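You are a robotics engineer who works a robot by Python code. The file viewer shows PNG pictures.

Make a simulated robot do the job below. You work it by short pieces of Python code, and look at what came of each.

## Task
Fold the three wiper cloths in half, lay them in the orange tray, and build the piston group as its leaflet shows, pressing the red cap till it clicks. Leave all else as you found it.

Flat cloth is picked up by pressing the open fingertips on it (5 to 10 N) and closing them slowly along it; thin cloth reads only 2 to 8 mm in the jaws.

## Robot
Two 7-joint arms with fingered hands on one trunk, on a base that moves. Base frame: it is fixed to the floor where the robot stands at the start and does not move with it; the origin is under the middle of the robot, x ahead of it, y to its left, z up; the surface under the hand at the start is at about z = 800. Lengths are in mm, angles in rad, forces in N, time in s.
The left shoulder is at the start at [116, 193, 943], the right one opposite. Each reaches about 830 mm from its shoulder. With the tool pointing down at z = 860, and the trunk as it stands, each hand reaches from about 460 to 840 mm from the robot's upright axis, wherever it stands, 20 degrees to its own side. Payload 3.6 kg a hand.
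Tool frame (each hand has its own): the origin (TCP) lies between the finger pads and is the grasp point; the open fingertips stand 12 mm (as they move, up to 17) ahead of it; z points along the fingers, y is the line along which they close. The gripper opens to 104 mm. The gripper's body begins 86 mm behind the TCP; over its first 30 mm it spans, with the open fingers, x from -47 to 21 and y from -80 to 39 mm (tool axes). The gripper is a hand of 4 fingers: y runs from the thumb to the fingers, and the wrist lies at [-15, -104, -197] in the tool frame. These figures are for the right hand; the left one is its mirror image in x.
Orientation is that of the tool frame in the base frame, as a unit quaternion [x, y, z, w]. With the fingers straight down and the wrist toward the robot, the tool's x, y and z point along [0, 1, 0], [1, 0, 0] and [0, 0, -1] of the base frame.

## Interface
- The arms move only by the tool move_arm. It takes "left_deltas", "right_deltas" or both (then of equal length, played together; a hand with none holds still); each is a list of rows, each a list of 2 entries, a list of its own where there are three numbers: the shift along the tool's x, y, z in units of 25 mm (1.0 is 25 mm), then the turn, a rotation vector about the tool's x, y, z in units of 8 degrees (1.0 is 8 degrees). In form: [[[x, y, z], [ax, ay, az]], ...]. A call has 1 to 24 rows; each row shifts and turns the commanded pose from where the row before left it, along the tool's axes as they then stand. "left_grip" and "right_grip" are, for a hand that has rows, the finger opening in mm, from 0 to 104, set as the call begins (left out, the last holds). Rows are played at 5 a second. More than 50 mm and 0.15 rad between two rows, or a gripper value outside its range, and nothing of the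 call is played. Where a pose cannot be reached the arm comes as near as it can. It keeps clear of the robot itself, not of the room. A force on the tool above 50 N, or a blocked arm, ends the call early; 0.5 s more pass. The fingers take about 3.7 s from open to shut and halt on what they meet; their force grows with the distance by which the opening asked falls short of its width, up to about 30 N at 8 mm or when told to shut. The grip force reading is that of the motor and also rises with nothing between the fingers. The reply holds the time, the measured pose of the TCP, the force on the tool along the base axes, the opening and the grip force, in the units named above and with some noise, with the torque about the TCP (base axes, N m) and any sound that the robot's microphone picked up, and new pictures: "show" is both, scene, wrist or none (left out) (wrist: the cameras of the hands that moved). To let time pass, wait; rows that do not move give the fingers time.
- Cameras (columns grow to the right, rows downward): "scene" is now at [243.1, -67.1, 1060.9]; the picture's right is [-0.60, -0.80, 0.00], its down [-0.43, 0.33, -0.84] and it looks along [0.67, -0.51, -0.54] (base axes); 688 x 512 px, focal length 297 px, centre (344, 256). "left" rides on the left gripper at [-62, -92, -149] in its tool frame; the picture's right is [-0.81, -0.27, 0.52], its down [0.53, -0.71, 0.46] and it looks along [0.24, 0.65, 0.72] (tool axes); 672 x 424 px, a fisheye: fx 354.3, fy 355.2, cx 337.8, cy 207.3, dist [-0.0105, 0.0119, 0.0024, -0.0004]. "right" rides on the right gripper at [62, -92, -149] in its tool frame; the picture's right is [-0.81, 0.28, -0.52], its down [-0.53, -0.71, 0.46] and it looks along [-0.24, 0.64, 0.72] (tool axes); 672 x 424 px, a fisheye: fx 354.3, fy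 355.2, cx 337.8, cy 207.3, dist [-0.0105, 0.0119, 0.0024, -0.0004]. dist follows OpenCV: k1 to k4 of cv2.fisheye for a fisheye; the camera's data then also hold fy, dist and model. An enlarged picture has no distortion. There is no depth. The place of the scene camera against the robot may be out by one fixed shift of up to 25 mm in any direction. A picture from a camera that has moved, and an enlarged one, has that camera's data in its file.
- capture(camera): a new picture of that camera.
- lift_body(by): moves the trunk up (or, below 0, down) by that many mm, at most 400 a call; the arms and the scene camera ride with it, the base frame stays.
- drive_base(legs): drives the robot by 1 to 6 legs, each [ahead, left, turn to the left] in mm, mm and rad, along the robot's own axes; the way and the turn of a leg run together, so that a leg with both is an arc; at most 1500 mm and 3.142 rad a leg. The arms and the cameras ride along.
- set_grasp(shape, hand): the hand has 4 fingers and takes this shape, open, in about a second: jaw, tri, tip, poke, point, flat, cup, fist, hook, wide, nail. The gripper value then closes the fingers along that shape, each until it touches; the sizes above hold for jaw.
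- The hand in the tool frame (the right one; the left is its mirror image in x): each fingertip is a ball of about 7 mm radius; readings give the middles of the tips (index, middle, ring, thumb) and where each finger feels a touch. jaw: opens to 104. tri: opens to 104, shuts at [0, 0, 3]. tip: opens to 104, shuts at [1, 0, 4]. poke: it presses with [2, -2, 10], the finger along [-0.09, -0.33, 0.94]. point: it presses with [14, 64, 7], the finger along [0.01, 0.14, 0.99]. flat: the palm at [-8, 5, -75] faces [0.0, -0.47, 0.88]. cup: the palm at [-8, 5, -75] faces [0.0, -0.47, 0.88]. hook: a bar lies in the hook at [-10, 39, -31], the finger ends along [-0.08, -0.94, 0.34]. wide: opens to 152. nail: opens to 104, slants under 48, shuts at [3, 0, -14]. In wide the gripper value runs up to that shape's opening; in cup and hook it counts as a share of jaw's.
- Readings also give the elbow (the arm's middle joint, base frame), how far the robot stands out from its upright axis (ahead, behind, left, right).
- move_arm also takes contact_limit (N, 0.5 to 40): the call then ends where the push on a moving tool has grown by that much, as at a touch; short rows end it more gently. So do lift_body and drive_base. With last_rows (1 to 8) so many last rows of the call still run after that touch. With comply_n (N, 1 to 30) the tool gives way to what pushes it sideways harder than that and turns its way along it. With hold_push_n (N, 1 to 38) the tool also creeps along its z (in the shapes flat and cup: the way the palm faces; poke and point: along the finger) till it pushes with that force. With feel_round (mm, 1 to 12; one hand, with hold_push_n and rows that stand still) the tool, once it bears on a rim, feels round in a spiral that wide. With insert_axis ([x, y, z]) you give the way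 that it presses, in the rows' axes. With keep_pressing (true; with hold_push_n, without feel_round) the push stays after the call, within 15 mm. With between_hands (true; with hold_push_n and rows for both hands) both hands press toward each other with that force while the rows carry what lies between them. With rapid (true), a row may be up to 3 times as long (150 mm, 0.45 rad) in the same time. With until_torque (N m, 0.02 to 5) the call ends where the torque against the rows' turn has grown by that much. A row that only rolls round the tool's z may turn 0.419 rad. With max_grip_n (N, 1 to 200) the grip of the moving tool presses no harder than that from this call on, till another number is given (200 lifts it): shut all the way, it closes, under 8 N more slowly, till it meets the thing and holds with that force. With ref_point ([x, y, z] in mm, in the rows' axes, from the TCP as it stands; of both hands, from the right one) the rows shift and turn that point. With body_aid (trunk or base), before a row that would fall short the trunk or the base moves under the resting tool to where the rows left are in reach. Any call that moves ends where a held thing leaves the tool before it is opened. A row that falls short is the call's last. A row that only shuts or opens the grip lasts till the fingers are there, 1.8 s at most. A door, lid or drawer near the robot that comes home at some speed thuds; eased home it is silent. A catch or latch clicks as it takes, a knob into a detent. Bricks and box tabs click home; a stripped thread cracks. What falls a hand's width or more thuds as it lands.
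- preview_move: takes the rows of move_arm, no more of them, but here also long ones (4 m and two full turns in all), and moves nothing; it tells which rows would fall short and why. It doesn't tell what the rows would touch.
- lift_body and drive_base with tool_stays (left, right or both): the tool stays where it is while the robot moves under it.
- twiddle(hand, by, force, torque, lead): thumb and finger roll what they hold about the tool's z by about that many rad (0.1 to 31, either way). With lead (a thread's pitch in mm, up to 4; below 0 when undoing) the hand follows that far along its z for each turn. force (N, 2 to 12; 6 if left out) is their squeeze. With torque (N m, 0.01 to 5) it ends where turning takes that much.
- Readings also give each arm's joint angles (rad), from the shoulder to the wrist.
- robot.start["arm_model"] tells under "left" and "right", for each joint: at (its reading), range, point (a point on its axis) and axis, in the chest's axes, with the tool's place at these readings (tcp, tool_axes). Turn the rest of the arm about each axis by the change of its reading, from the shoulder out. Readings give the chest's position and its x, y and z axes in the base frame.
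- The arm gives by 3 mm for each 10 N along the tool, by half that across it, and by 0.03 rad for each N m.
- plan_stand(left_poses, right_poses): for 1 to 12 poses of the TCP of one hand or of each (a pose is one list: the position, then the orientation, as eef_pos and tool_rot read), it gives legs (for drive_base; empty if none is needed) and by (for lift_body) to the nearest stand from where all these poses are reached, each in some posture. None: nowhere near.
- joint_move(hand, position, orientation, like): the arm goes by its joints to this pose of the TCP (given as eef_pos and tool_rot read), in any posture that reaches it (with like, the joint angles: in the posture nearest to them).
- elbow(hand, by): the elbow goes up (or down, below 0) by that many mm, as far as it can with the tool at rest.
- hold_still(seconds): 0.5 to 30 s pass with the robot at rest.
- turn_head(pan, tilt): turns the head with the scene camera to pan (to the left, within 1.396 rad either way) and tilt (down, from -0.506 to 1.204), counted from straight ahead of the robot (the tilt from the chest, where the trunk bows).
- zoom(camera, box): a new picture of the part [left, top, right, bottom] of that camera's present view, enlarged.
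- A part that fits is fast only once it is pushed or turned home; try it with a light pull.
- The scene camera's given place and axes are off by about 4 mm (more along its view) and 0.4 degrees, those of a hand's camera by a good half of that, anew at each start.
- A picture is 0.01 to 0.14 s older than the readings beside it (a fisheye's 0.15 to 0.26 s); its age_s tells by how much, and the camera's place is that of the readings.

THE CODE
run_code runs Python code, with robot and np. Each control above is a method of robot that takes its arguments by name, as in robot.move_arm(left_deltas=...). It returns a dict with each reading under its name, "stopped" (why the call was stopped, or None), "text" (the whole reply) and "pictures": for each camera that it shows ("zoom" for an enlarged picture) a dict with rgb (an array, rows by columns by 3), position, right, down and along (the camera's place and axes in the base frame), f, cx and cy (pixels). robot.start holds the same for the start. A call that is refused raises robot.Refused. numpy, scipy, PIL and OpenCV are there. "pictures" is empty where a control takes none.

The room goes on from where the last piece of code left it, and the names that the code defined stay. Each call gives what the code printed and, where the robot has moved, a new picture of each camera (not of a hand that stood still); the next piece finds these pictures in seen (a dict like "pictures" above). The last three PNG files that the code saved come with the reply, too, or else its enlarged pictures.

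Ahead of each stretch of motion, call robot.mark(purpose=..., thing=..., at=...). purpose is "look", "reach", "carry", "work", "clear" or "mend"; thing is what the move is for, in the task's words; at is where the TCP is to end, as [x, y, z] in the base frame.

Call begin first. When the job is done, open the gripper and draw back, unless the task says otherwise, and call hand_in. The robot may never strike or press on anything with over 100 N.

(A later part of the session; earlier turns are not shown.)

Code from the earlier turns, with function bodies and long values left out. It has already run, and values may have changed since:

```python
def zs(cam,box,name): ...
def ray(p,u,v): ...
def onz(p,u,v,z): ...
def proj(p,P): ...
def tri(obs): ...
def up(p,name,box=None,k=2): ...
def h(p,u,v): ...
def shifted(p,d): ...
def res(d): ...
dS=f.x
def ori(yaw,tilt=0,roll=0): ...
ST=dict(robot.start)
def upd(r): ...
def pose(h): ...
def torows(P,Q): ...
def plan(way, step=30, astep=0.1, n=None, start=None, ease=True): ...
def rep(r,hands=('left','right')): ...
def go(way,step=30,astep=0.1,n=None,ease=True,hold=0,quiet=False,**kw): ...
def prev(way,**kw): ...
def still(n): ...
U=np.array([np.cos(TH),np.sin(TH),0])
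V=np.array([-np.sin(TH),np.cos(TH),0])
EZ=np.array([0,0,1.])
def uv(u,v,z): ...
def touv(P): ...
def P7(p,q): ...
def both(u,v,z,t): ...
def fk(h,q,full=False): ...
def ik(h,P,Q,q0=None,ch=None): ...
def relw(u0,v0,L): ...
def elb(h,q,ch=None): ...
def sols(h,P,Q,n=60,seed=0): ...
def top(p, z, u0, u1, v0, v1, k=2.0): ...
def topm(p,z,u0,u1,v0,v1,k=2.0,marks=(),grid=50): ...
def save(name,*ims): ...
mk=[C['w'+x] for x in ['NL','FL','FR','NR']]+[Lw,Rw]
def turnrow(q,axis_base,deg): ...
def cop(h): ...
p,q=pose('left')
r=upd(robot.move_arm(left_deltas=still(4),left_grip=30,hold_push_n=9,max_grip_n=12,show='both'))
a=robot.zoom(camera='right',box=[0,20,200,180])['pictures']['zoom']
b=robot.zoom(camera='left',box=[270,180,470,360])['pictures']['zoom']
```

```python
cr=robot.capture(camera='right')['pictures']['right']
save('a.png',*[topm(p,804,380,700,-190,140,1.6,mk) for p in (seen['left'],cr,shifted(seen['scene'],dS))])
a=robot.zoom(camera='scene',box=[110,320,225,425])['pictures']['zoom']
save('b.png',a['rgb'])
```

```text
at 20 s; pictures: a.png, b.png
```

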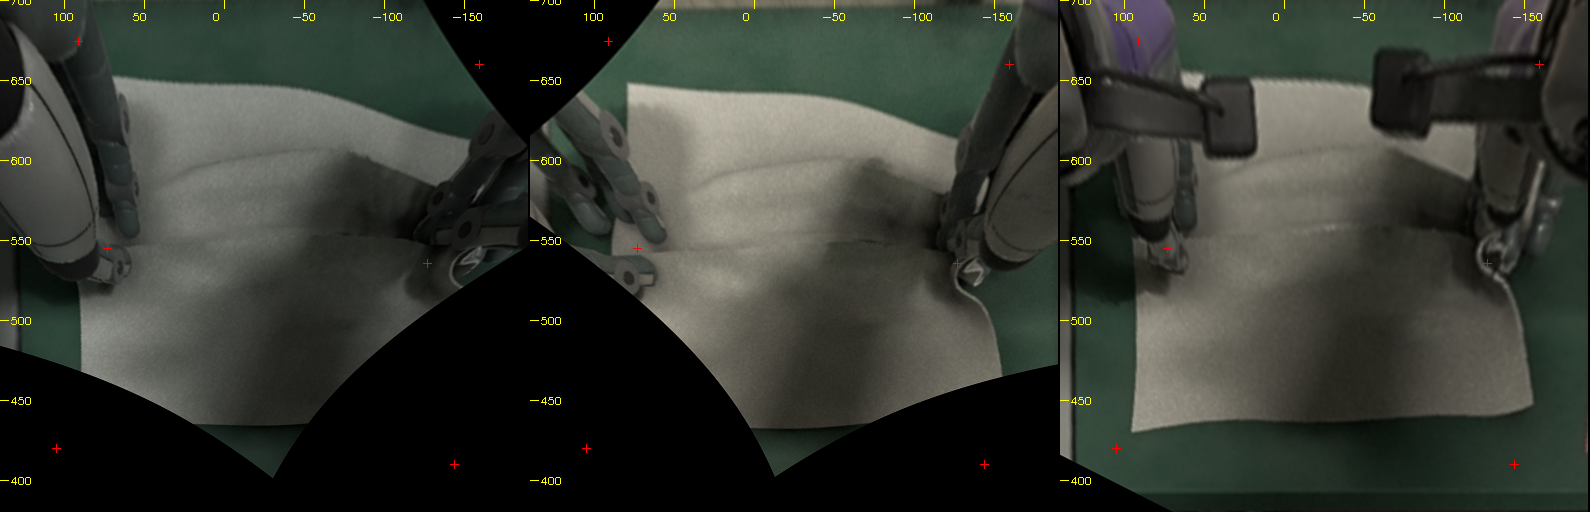

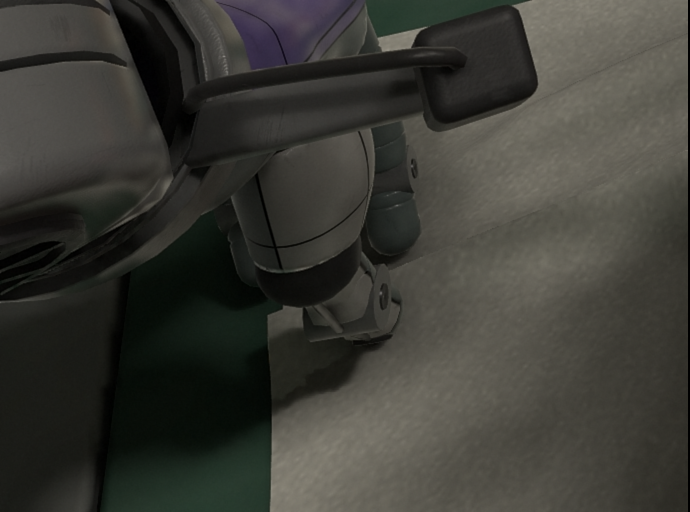

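```python
r=upd(robot.move_arm(left_deltas=still(6),left_grip=0,hold_push_n=7,max_grip_n=12,show='both')); print(r['text'])
a=robot.zoom(camera='right',box=[0,20,200,180])['pictures']['zoom']
b=robot.zoom(camera='left',box=[270,180,470,360])['pictures']['zoom']
save('b.png',a['rgb'],b['rgb'])
```

```text
time_s: 22.3
left_eef_pos: [542.8, -31.0, 811.3]
left_tool_rot: [0.778, 0.629, 0.005, 0.008]
left_ft_force: [4.8, -2.1, 7.6]
left_mean force: [4.53, -1.7, 6.93]
left_torque: [0.08, -0.2, -0.04]
left_gripper_width: 11.0
left_grip_force: 11.7
left_shape: jaw
left_fingertips: [[-5.2, 5.7, 2.7], [11.0, 13.6, 3.0], [27.0, 8.5, 0.3], [-1.0, -2.8, 0.1]]
left_joint angles: [2.086, 0.408, -1.625, 1.883, 0.81, -1.337, 1.367]
left_elbow: [385.0, 290.0, 1027.0]
right_eef_pos: [504.6, -219.0, 813.2]
right_tool_rot: [0.784, 0.621, 0.001, 0.0]
right_ft_force: [0.2, 1.7, 3.0]
right_mean force: [0.27, 1.61, 2.92]
right_torque: [0.0, -0.05, 0.02]
right_gripper_width: 0.0
right_grip_force: 29.9
right_shape: jaw
right_fingertips: [[7.8, 11.6, 4.8], [-9.9, -5.7, -1.9], [-26.6, 0.7, -0.6], [2.6, 7.6, -3.3]]
right_joint angles: [1.808, 1.094, -1.312, 2.241, 0.759, -1.475, 1.37]
right_elbow: [248.0, -457.0, 1002.0]
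left joints allow a turn about the tool's z of: [2.793, -2.443]
trunk travel left (down, up): [-285.0, 251.0]
robot x, y, heading: [-1.8, 2.0, -0.001]
stands out: [600.0, 290.0, 350.0, 520.0]
chest position: [72.5, 0.1, 1068.3]
chest axes: [[0.8196, 0.0, -0.573], [0.0, 1.0, -0.0001], [0.573, 0.0001, 0.8196]]
head pan, tilt: [-0.649, 0.574]
at 22 s; pictures: scene, left, b.png
```

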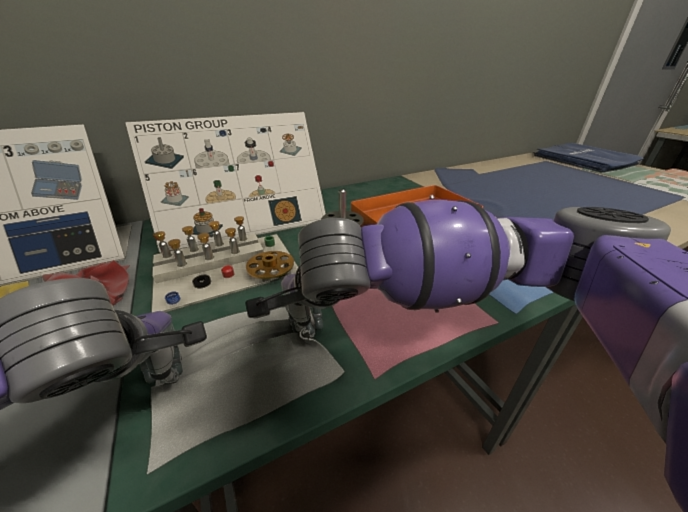

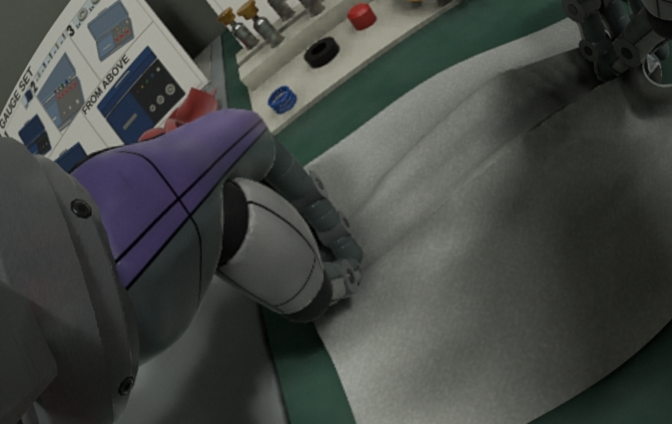

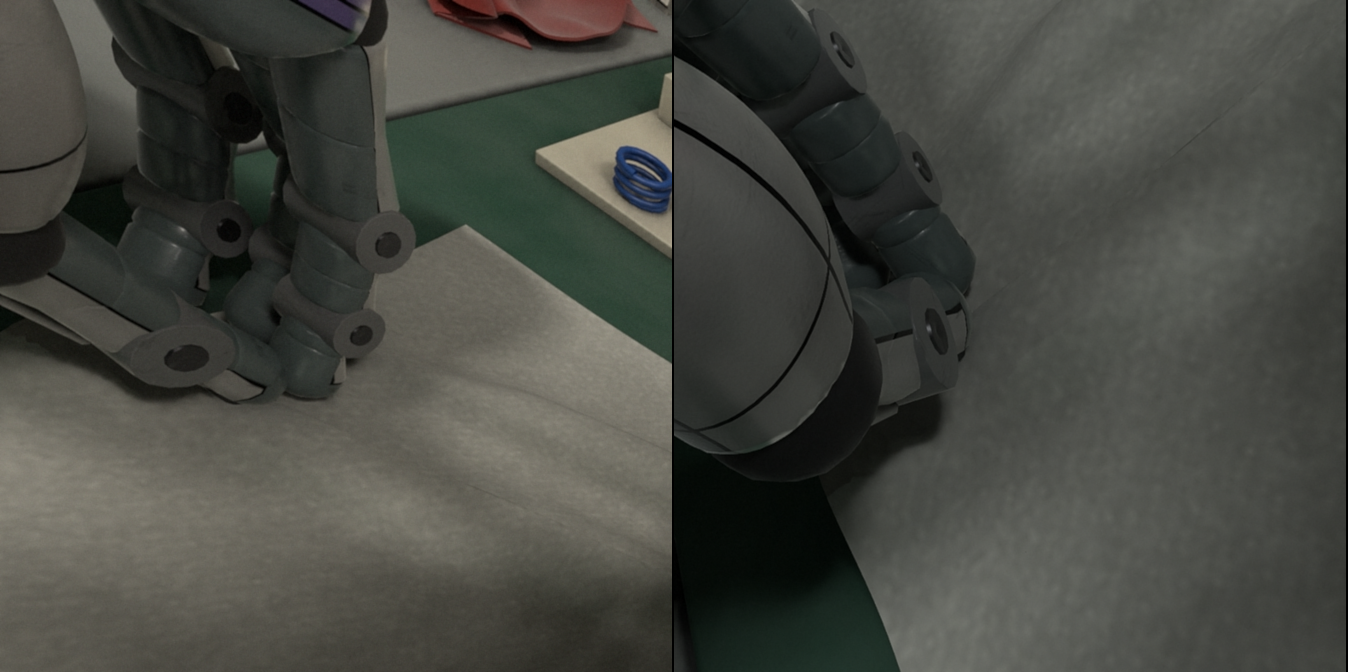

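```python
robot.mark(purpose='work',thing='white wiper cloth',at=[504,-220,960])
pl,ql=pose('left');pr,qr=pose('right')
r=go({'left':[(pl+EZ*37,ql)],'right':[(pr+EZ*35,qr)]},step=10,max_grip_n=14,show='both'); print(ST['left_fingertips'],ST['right_fingertips'])
a=robot.zoom(camera='right',box=[0,20,200,180])['pictures']['zoom']
b=robot.zoom(camera='left',box=[480,0,672,160])['pictures']['zoom']
save('b.png',a['rgb'],b['rgb'])
```

```text
t 23.4 stopped: stopped in row 4 (left hand): the held thing left the tool; the commanded pose is now the measured one
  left [540.3, -30.3, 832.2] F [0.1, -0.2, -0.1] w 0.0 gf 2.0
  right [504.2, -219.3, 835.7] F [0.3, 0.2, 0.3] w 0.0 gf 14.5
   > left joints allow a turn about the tool's z of: [2.793, -2.443]
   > right joints allow a turn about the tool's z of: [1.745, -4.014]
   > stopped in row 4 (left hand): the held thing left the tool; the commanded pose is now the measured one
[[-7.0, 5.6, 5.2], [10.7, 7.5, 4.1], [27.3, 1.9, 0.2], [-0.1, -6.5, 2.6]] [[8.0, 8.4, 5.3], [-9.4, -6.5, -0.4], [-26.6, 0.7, -0.6], [0.6, 7.9, -2.4]]
at 23 s; pictures: scene, right, left, b.png
```

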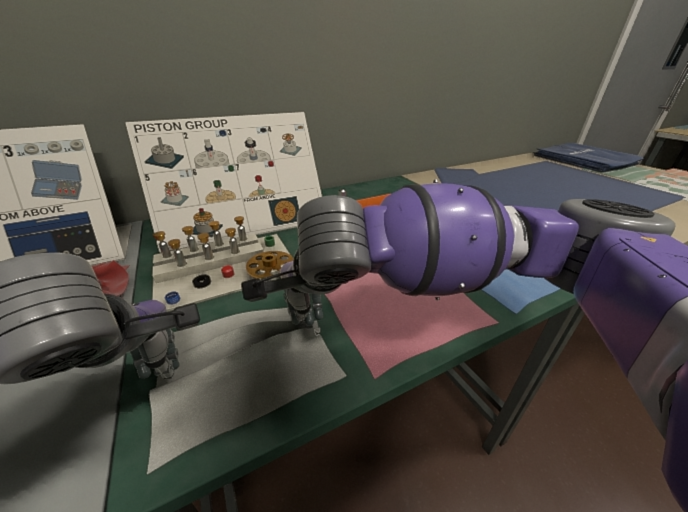

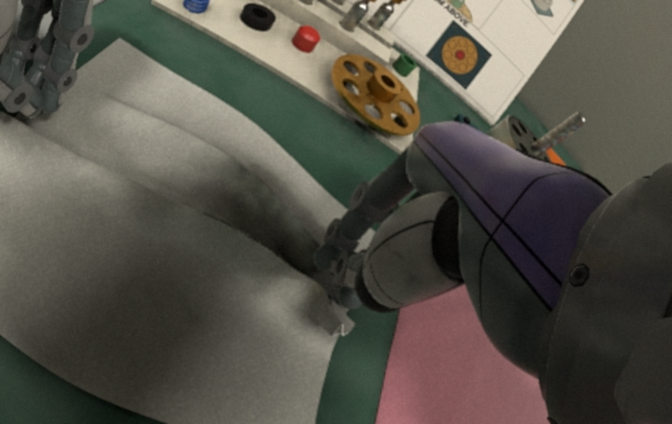

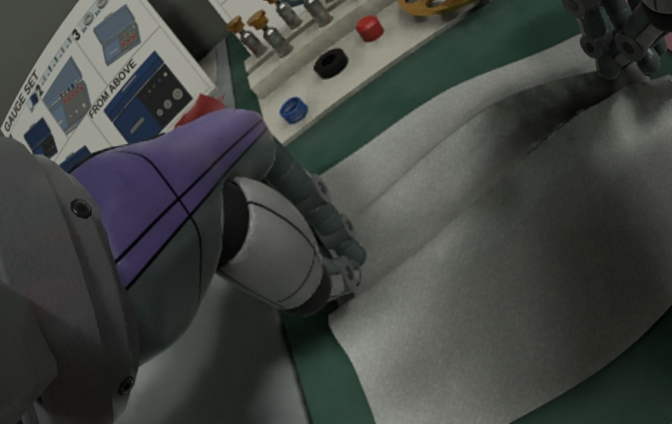

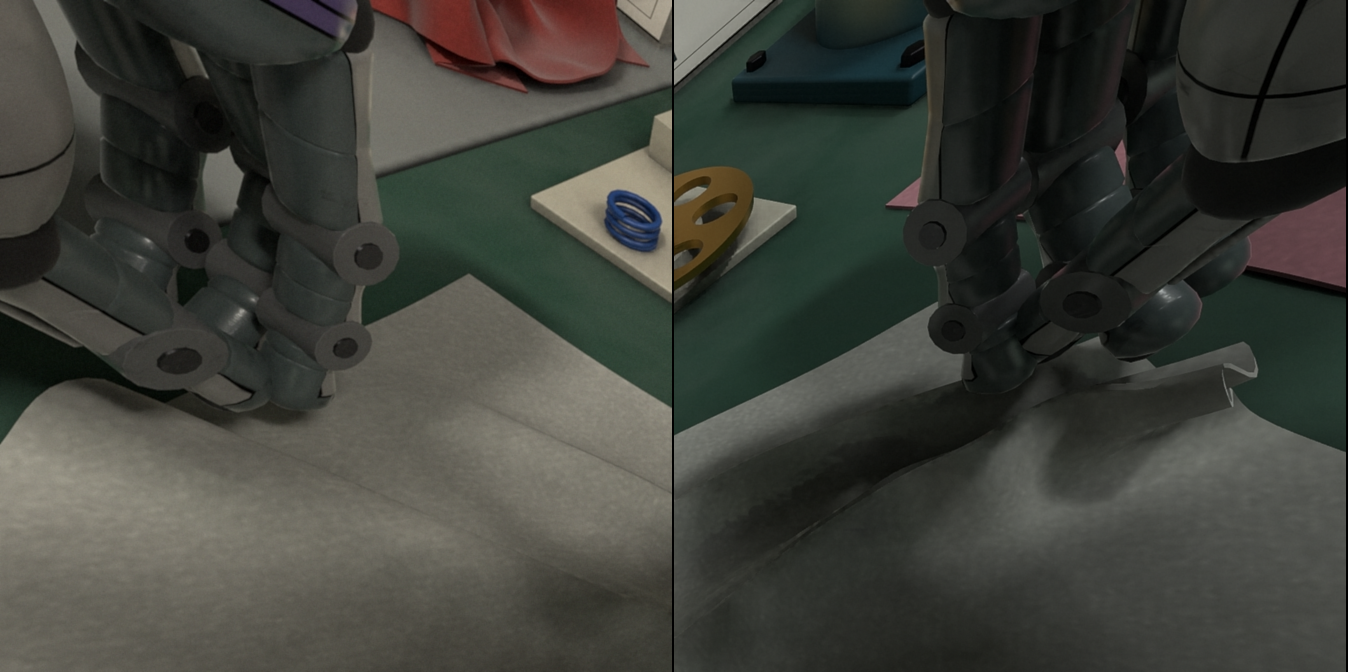

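```python
save('a.png',*[topm(p,804,380,700,-190,140,1.6,mk) for p in (seen['left'],seen['right'],shifted(seen['scene'],dS))])
a=robot.zoom(camera='scene',box=[120,280,370,480])['pictures']['zoom']
b=robot.zoom(camera='scene',box=[250,280,365,385])['pictures']['zoom']
save('b.png',a['rgb'],b['rgb'])
a=robot.zoom(camera='left',box=[280,200,480,380])['pictures']['zoom']
b=robot.zoom(camera='right',box=[220,200,420,380])['pictures']['zoom']
save('c.png',a['rgb'],b['rgb'])
```

```text
at 24 s; pictures: a.png, b.png, c.png
```

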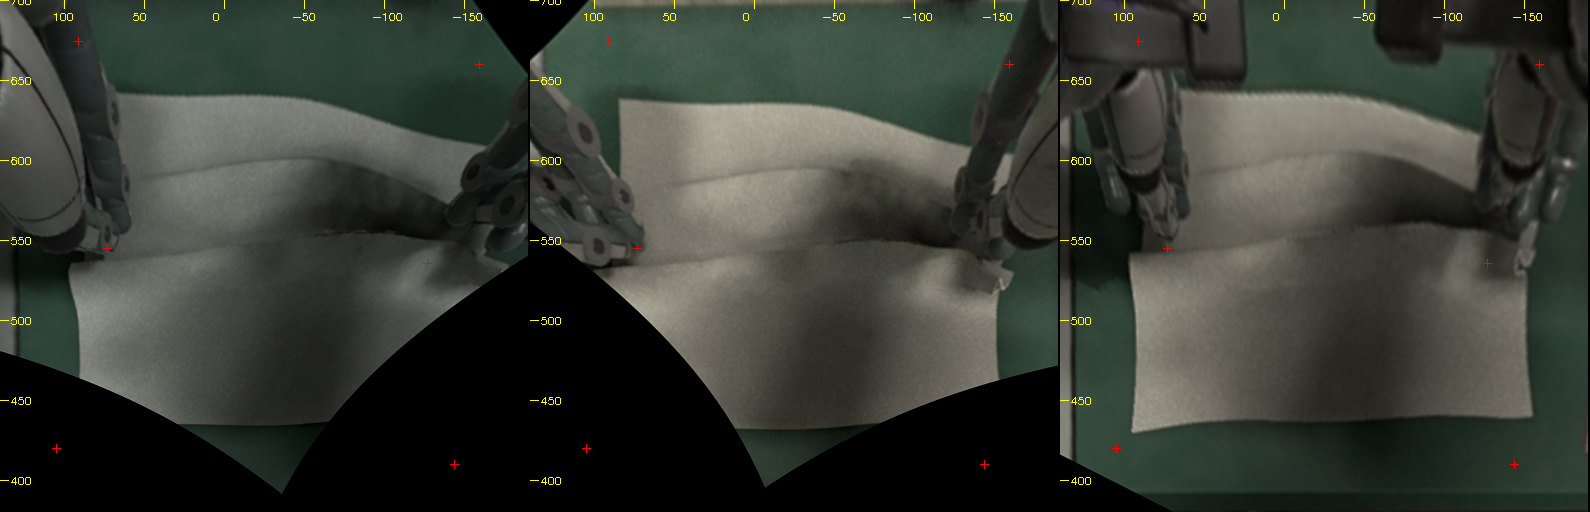

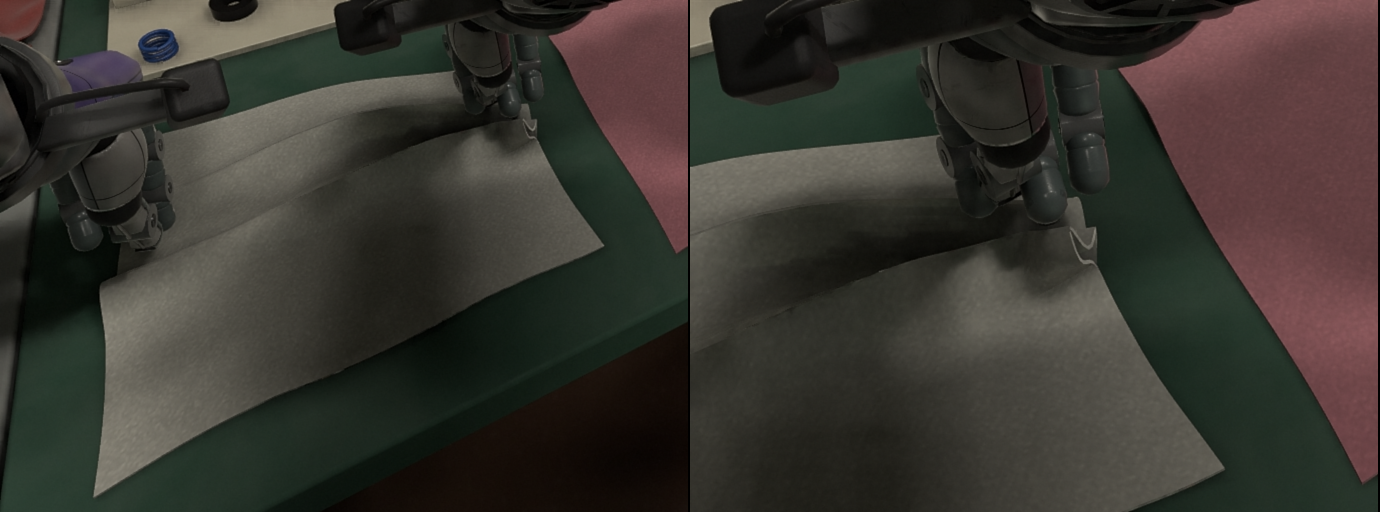

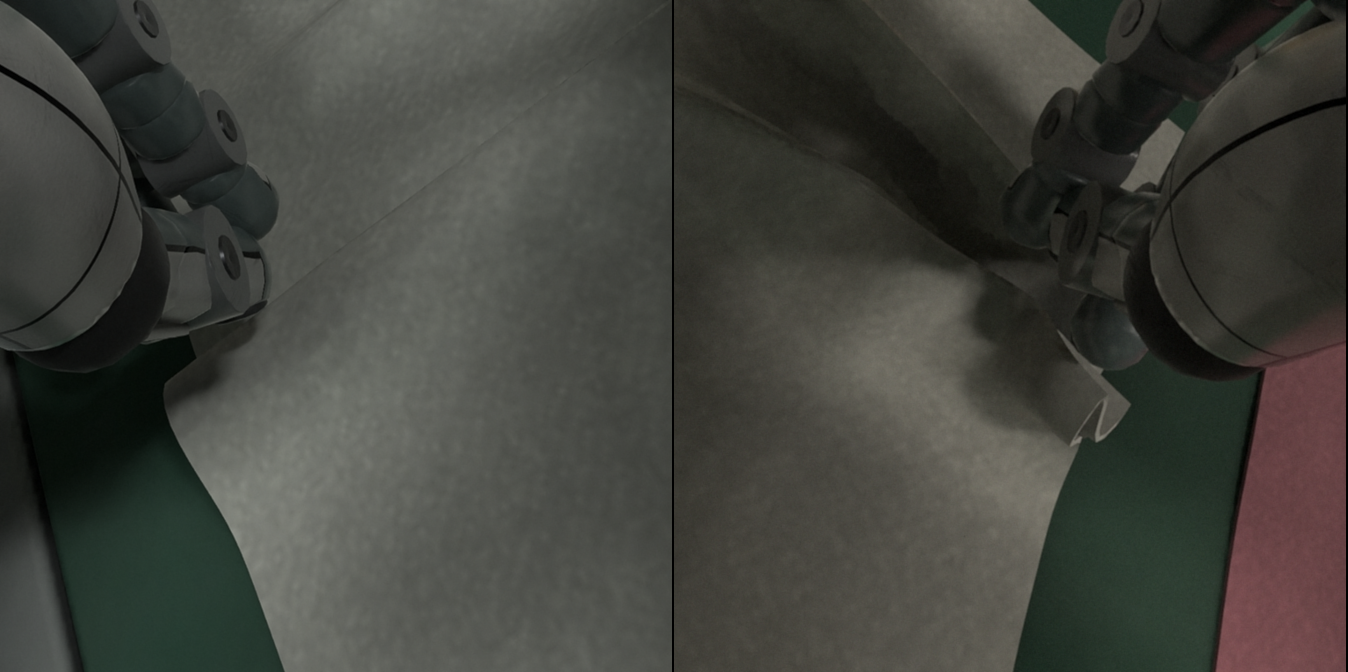

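```python
robot.mark(purpose='mend',thing='white wiper cloth',at=[float(x) for x in uv(649,-117,813)])
q1=ori(-11,0.5)
r=go({'left':[(uv(570,64,842),q1),(uv(612,62,834),q1),(uv(615,62,818),q1)],'right':[(uv(560,-122,845),q1),(uv(592,-117,838),q1),(uv(594,-117,819),q1)]},step=15,left_grip=14,right_grip=14)
r=upd(robot.move_arm(left_deltas=still(3),right_deltas=still(3),hold_push_n=3)); rep(r)
pl,ql=pose('left');pr,qr=pose('right')
r=go({'left':[(pl+U*36,ql)],'right':[(pr+U*55,qr)]},n=9,hold_push_n=3,show='both')
save('a.png',*[topm(p,804,380,720,-190,140,1.6,mk) for p in (r['pictures']['left'],r['pictures']['right'],shifted(r['pictures']['scene'],dS))])
```

```text
t 25.9 stopped: None
  left [616.7, -48.8, 817.9] F [-0.6, -0.2, 0.2] w 11.9 gf 0.0
  right [563.4, -221.2, 818.9] F [0.1, -0.1, 0.1] w 14.2 gf 0.0
   > left joints allow a turn about the tool's z of: [1.745, -1.571]
   > right joints allow a turn about the tool's z of: [0.873, -3.665]
t 26.9 stopped: None
  left [616.7, -48.8, 814.0] F [-0.5, -0.3, -0.1] w 11.9 gf 0.1
  right [563.3, -221.2, 815.3] F [0.1, -0.2, 0.2] w 14.2 gf 0.2
   > left_mean force: [-0.37, -0.29, -0.08]
   > right_mean force: [0.06, -0.03, 0.05]
   > left joints allow a turn about the tool's z of: [1.745, -1.396]
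   > right joints allow a turn about the tool's z of: [0.873, -3.665]
t 29.2 stopped: None
  left [650.3, -55.2, 812.5] F [-3.1, 0.1, 4.4] w 13.6 gf 0.1
  right [617.2, -230.3, 812.1] F [1.1, 0.2, 1.3] w 14.2 gf 0.2
   > left joints allow a turn about the tool's z of: [1.396, -1.222]
   > right joints allow a turn about the tool's z of: [2.269, -2.269]
at 29 s; pictures: scene, right, left, a.png
```

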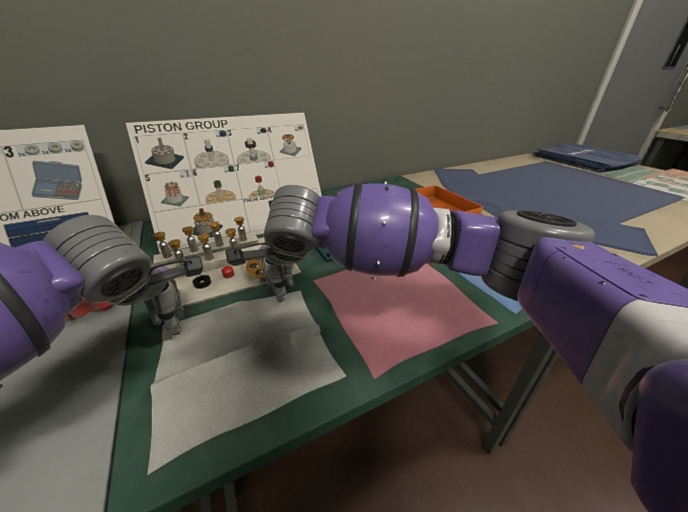

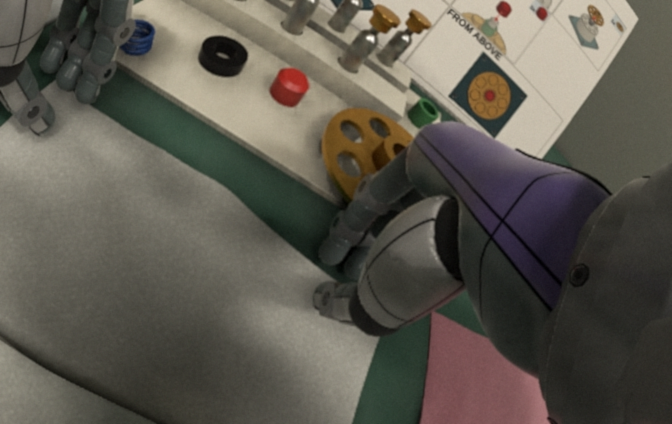

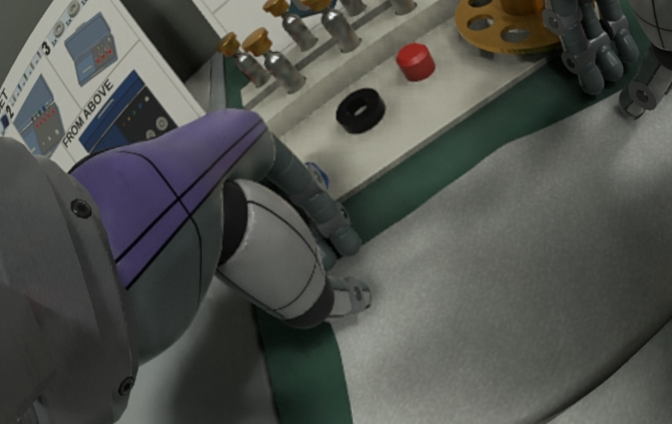

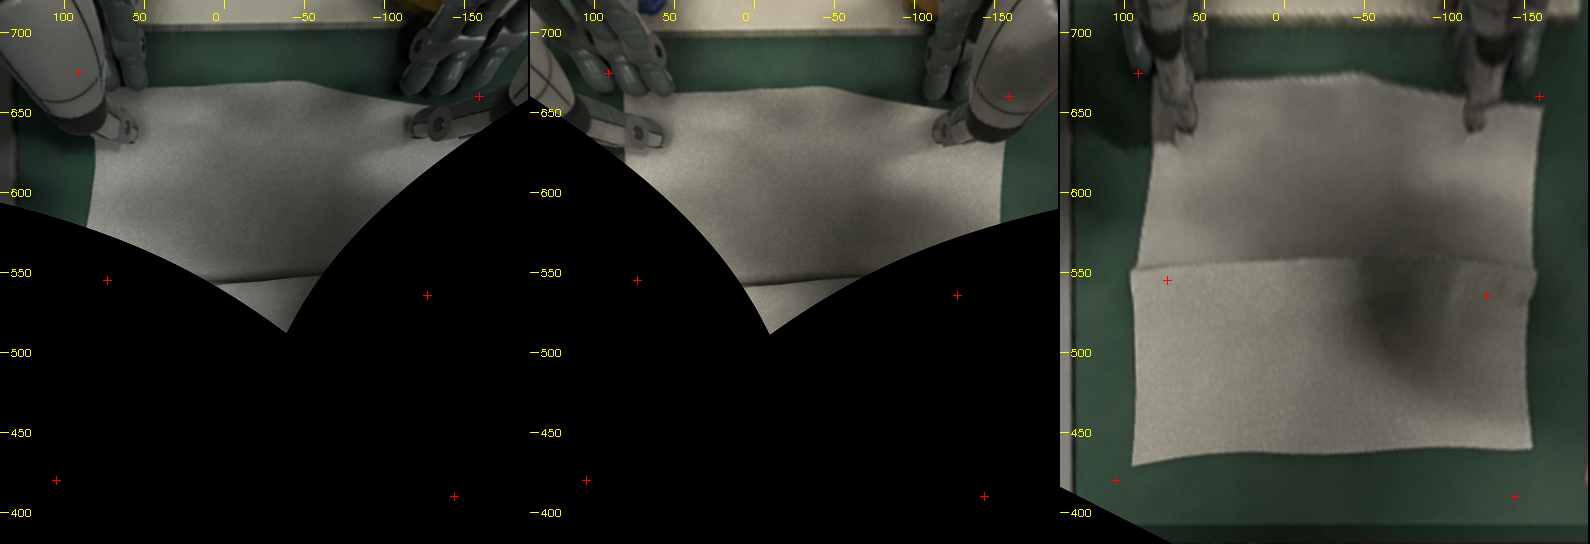

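```python
robot.mark(purpose='reach',thing='white wiper cloth',at=[float(x) for x in uv(546,-122,812)])
pl,ql=pose('left');pr,qr=pose('right')
r=go({'left':[(pl+EZ*10,ql)],'right':[(pr+EZ*10,qr)]},n=1,quiet=True)
qL=ori(-10.3,1.0);qR=ori(-10.3,0.6)
r=go({'left':[(uv(610,63,840),qL),(uv(552,65,838),qL),(uv(547,65,819),qL)],'right':[(uv(610,-120,840),qR),(uv(552,-124,838),qR),(uv(546,-124,819),qR)]},step=12,left_grip=74,right_grip=74)
r=upd(robot.move_arm(left_deltas=still(6),right_deltas=still(6),hold_push_n=8,show='both')); rep(r); print(cop('left'),cop('right'),ST['left_fingertips'],ST['right_fingertips'])
```

```text
t 32.9 stopped: None
  left [549.8, -33.8, 819.4] F [-0.1, -0.2, 0.0] w 74.5 gf 0.1
  right [515.2, -219.6, 819.4] F [0.2, 0.0, -0.1] w 76.0 gf 0.0
   > left joints allow a turn about the tool's z of: [2.618, -2.269]
   > right joints allow a turn about the tool's z of: [1.745, -4.014]
t 34.6 stopped: None
  left [549.9, -34.2, 812.1] F [-0.4, 0.3, 9.4] w 74.5 gf 0.1
  right [515.4, -219.7, 811.4] F [-0.5, -1.3, 7.8] w 71.3 gf 0.0
   > left_mean force: [-0.12, 0.09, 5.28]
   > right_mean force: [0.12, -0.44, 5.08]
   > left joints allow a turn about the tool's z of: [2.618, -2.269]
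   > right joints allow a turn about the tool's z of: [1.745, -4.014]
(array([ 9., -8.]), np.float64(9.4)) (array([ -4., -14.]), np.float64(7.8)) [[-5.3, 43.8, 3.2], [11.2, 42.4, 4.8], [26.9, 44.3, 0.0], [0.2, -44.9, 2.6]] [[6.1, 42.4, 4.0], [-10.4, 44.1, 2.4], [-27.0, 45.4, 0.5], [0.5, -45.8, 2.2]]
at 35 s; pictures: scene, right, left
```

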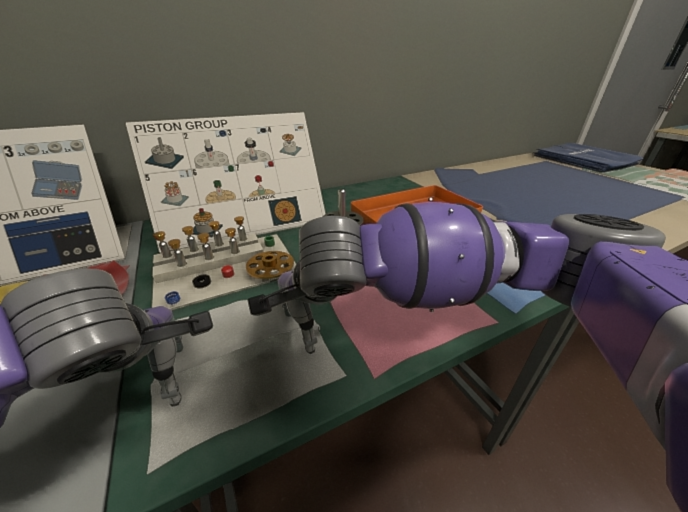

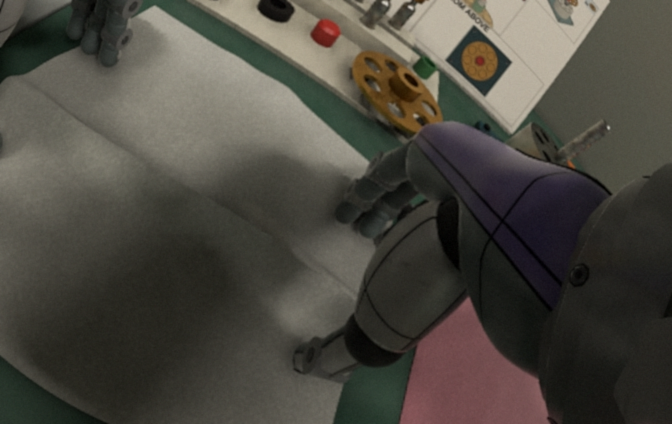

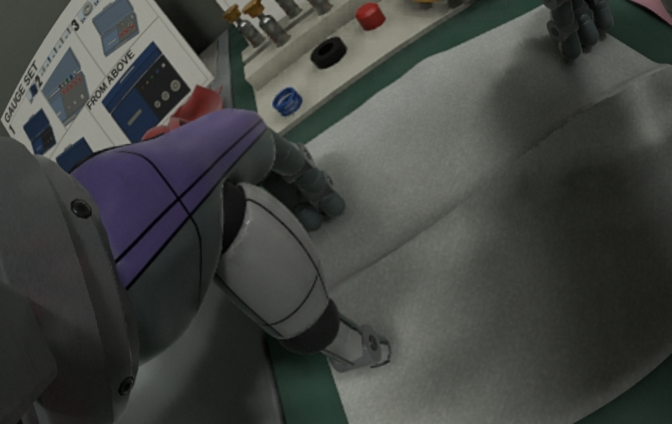

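```python
robot.mark(purpose='work',thing='white wiper cloth',at=[float(x) for x in uv(546,-124,812)])
r=upd(robot.move_arm(left_deltas=still(3),right_deltas=still(3),left_grip=36,right_grip=36,hold_push_n=7,max_grip_n=7.5,show='both')); rep(r); print(cop('left'),cop('right'),ST['left_fingertips'],ST['right_fingertips'])
def hz():
    a=robot.zoom(camera='right',box=[0,10,200,180])['pictures']['zoom']
    b=robot.zoom(camera='left',box=[472,0,672,170])['pictures']['zoom']
    save('b.png',a['rgb'],b['rgb'])
hz()
```

```text
t 36.3 stopped: None
  left [548.5, -34.2, 812.0] F [-4.3, 1.0, 7.2] w 41.2 gf 7.4
  right [514.2, -219.0, 811.8] F [-1.4, 0.3, 4.5] w 39.4 gf 7.1
   > left_mean force: [-4.18, 0.78, 7.05]
   > right_mean force: [-2.79, 0.43, 6.35]
   > left joints allow a turn about the tool's z of: [2.618, -2.269]
   > right joints allow a turn about the tool's z of: [1.745, -4.014]
(array([ -1., -29.]), np.float64(7.2)) (array([ -5., -26.]), np.float64(4.5)) [[-6.6, 20.8, 3.3], [10.9, 27.1, 3.6], [27.6, 23.4, 0.6], [-0.2, -28.8, 2.5]] [[5.8, 19.6, 3.5], [-10.8, 29.0, 3.5], [-26.4, 23.7, 0.1], [-0.2, -26.0, 2.3]]
at 36 s; pictures: scene, right, left, b.png
```

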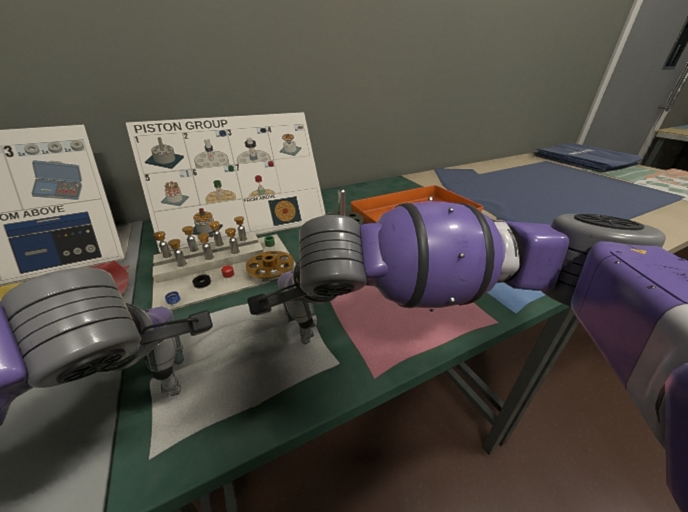

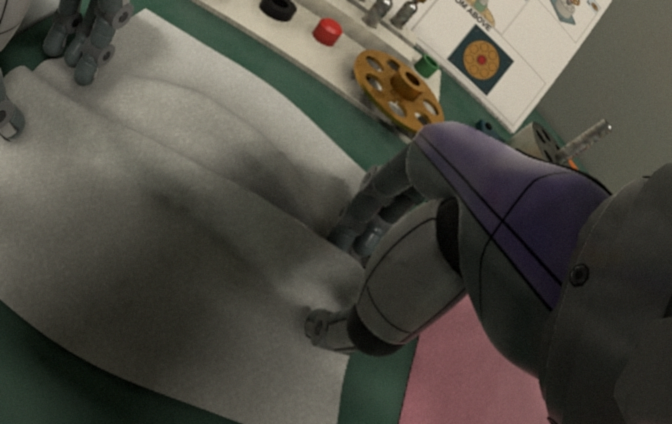

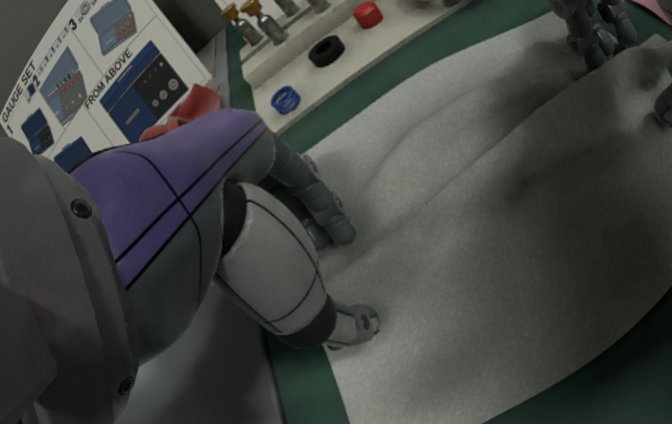

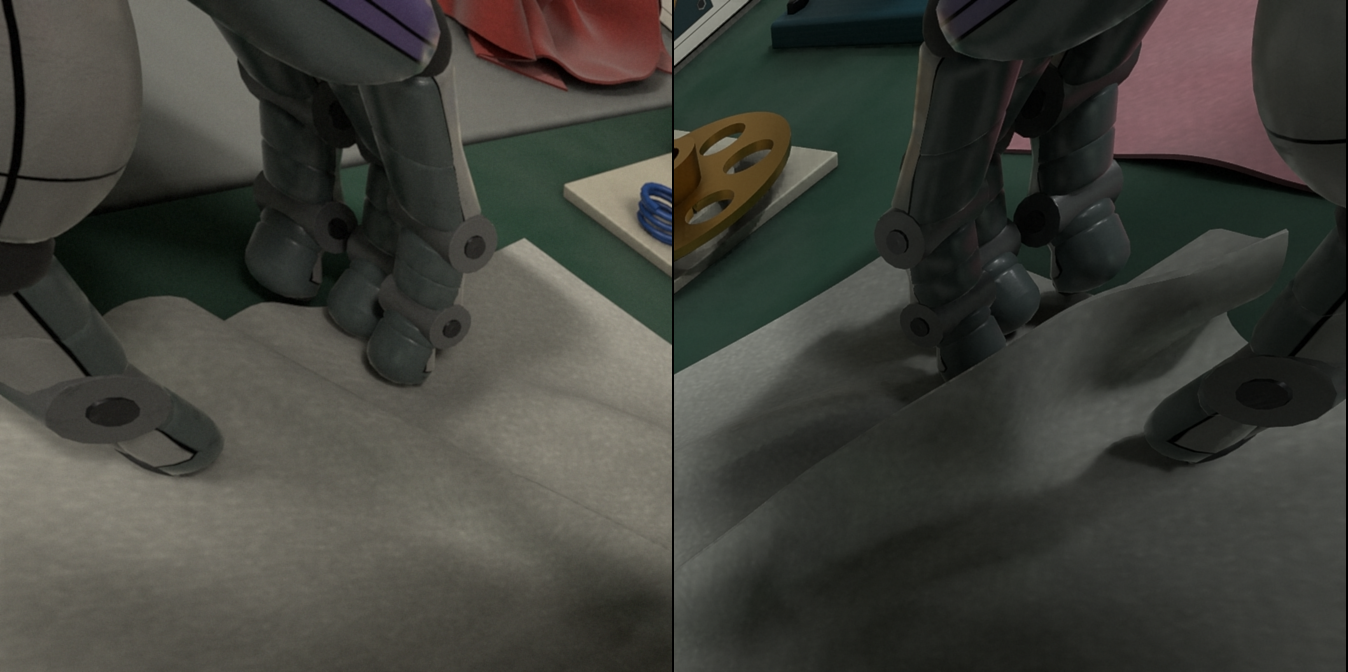

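```python
r=upd(robot.move_arm(left_deltas=still(5),right_deltas=still(5),left_grip=0,right_grip=0,hold_push_n=6,max_grip_n=12,show='both')); rep(r); print(cop('left'),cop('right'),ST['left_fingertips'],ST['right_fingertips'])
hz()
```

```text
t 38.6 stopped: None
  left [552.2, -34.6, 811.1] F [2.8, -2.5, 6.0] w 13.3 gf 12.3
  right [517.0, -219.5, 810.8] F [2.0, 0.7, 8.7] w 11.9 gf 12.0
   > left_mean force: [1.79, -1.44, 4.69]
   > right_mean force: [2.42, -0.47, 5.52]
   > left joints allow a turn about the tool's z of: [2.618, -2.269]
   > right joints allow a turn about the tool's z of: [1.745, -4.014]
(array([13., 16.]), np.float64(6.0)) (array([5., 7.]), np.float64(8.7)) [[-5.2, 7.5, 2.3], [11.7, 14.1, 2.8], [26.8, 8.4, 1.6], [-1.2, -6.6, 0.7]] [[4.8, 7.4, 2.6], [-10.4, 12.5, 1.9], [-26.4, 8.2, 1.2], [1.1, -6.1, 0.2]]
at 39 s; pictures: scene, right, left, b.png
```

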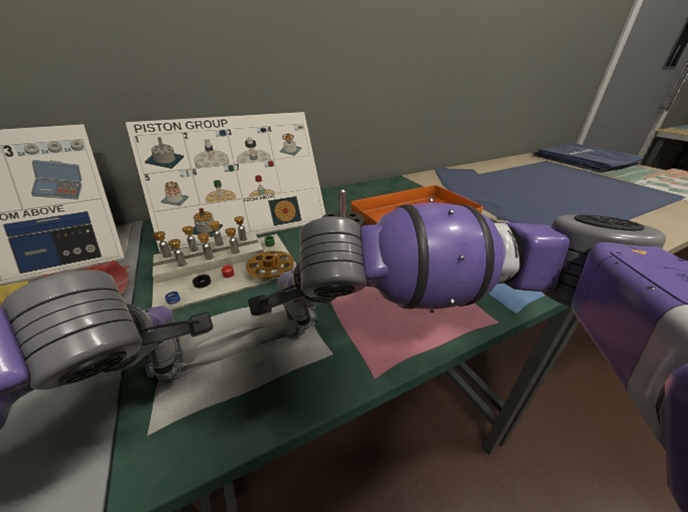

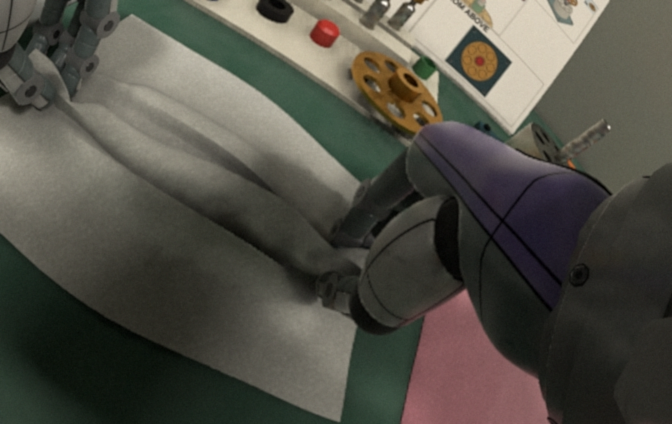

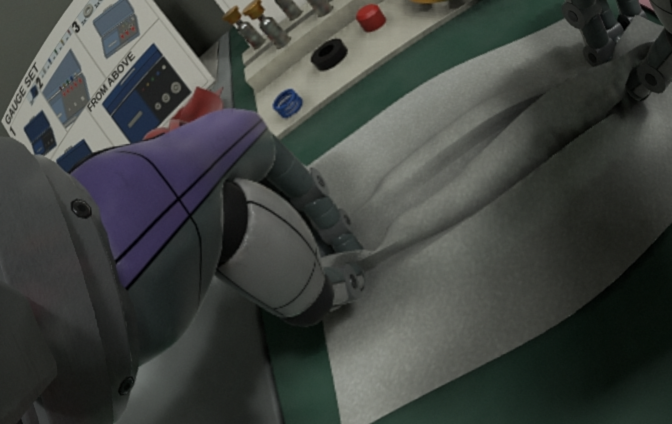

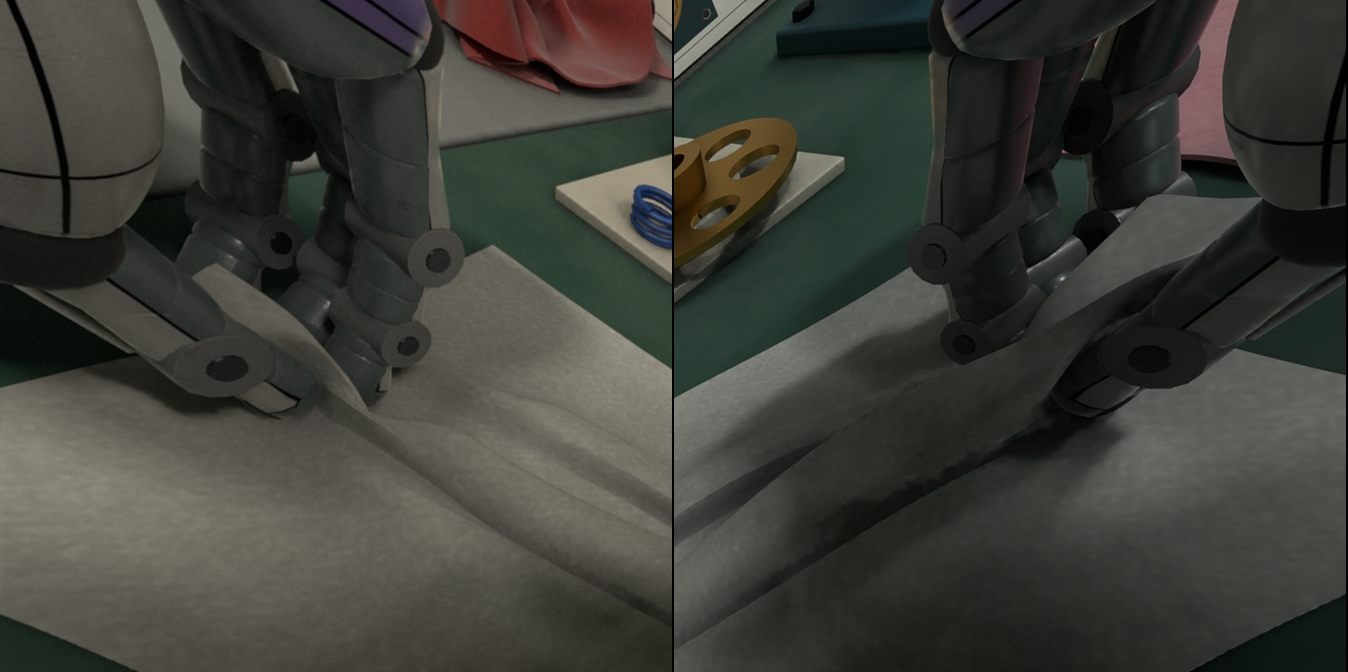

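```python
A=[topm(p,804,380,720,-190,140,1.6,mk) for p in (seen['left'],seen['right'],shifted(seen['scene'],dS))]
save('a.png',*A)
robot.mark(purpose='work',thing='white wiper cloth',at=[float(x) for x in uv(546,-124,860)])
pl,ql=pose('left');pr,qr=pose('right')
r=go({'left':[(pl+EZ*49-U*2,ql)],'right':[(pr+EZ*49-U*2,qr)]},step=9,show='both'); print(ST['left_fingertips'],ST['right_fingertips'])
hz()
```

```text
t 40.8 stopped: None
  left [549.0, -33.2, 856.0] F [-0.2, -0.5, 0.0] w 2.9 gf 11.7
  right [513.6, -219.0, 855.9] F [0.3, -0.1, -0.3] w 5.8 gf 12.2
   > left joints allow a turn about the tool's z of: [2.618, -2.269]
   > right joints allow a turn about the tool's z of: [1.745, -4.014]
[[-6.0, 7.8, 4.4], [10.6, 5.8, 1.8], [27.1, 1.5, 0.4], [-0.2, -7.4, 2.1]] [[6.5, 7.0, 4.8], [-10.3, 7.7, 1.8], [-27.1, 4.2, 0.9], [0.3, -5.0, 1.3]]
at 41 s; pictures: scene, right, left, a.png, b.png
```

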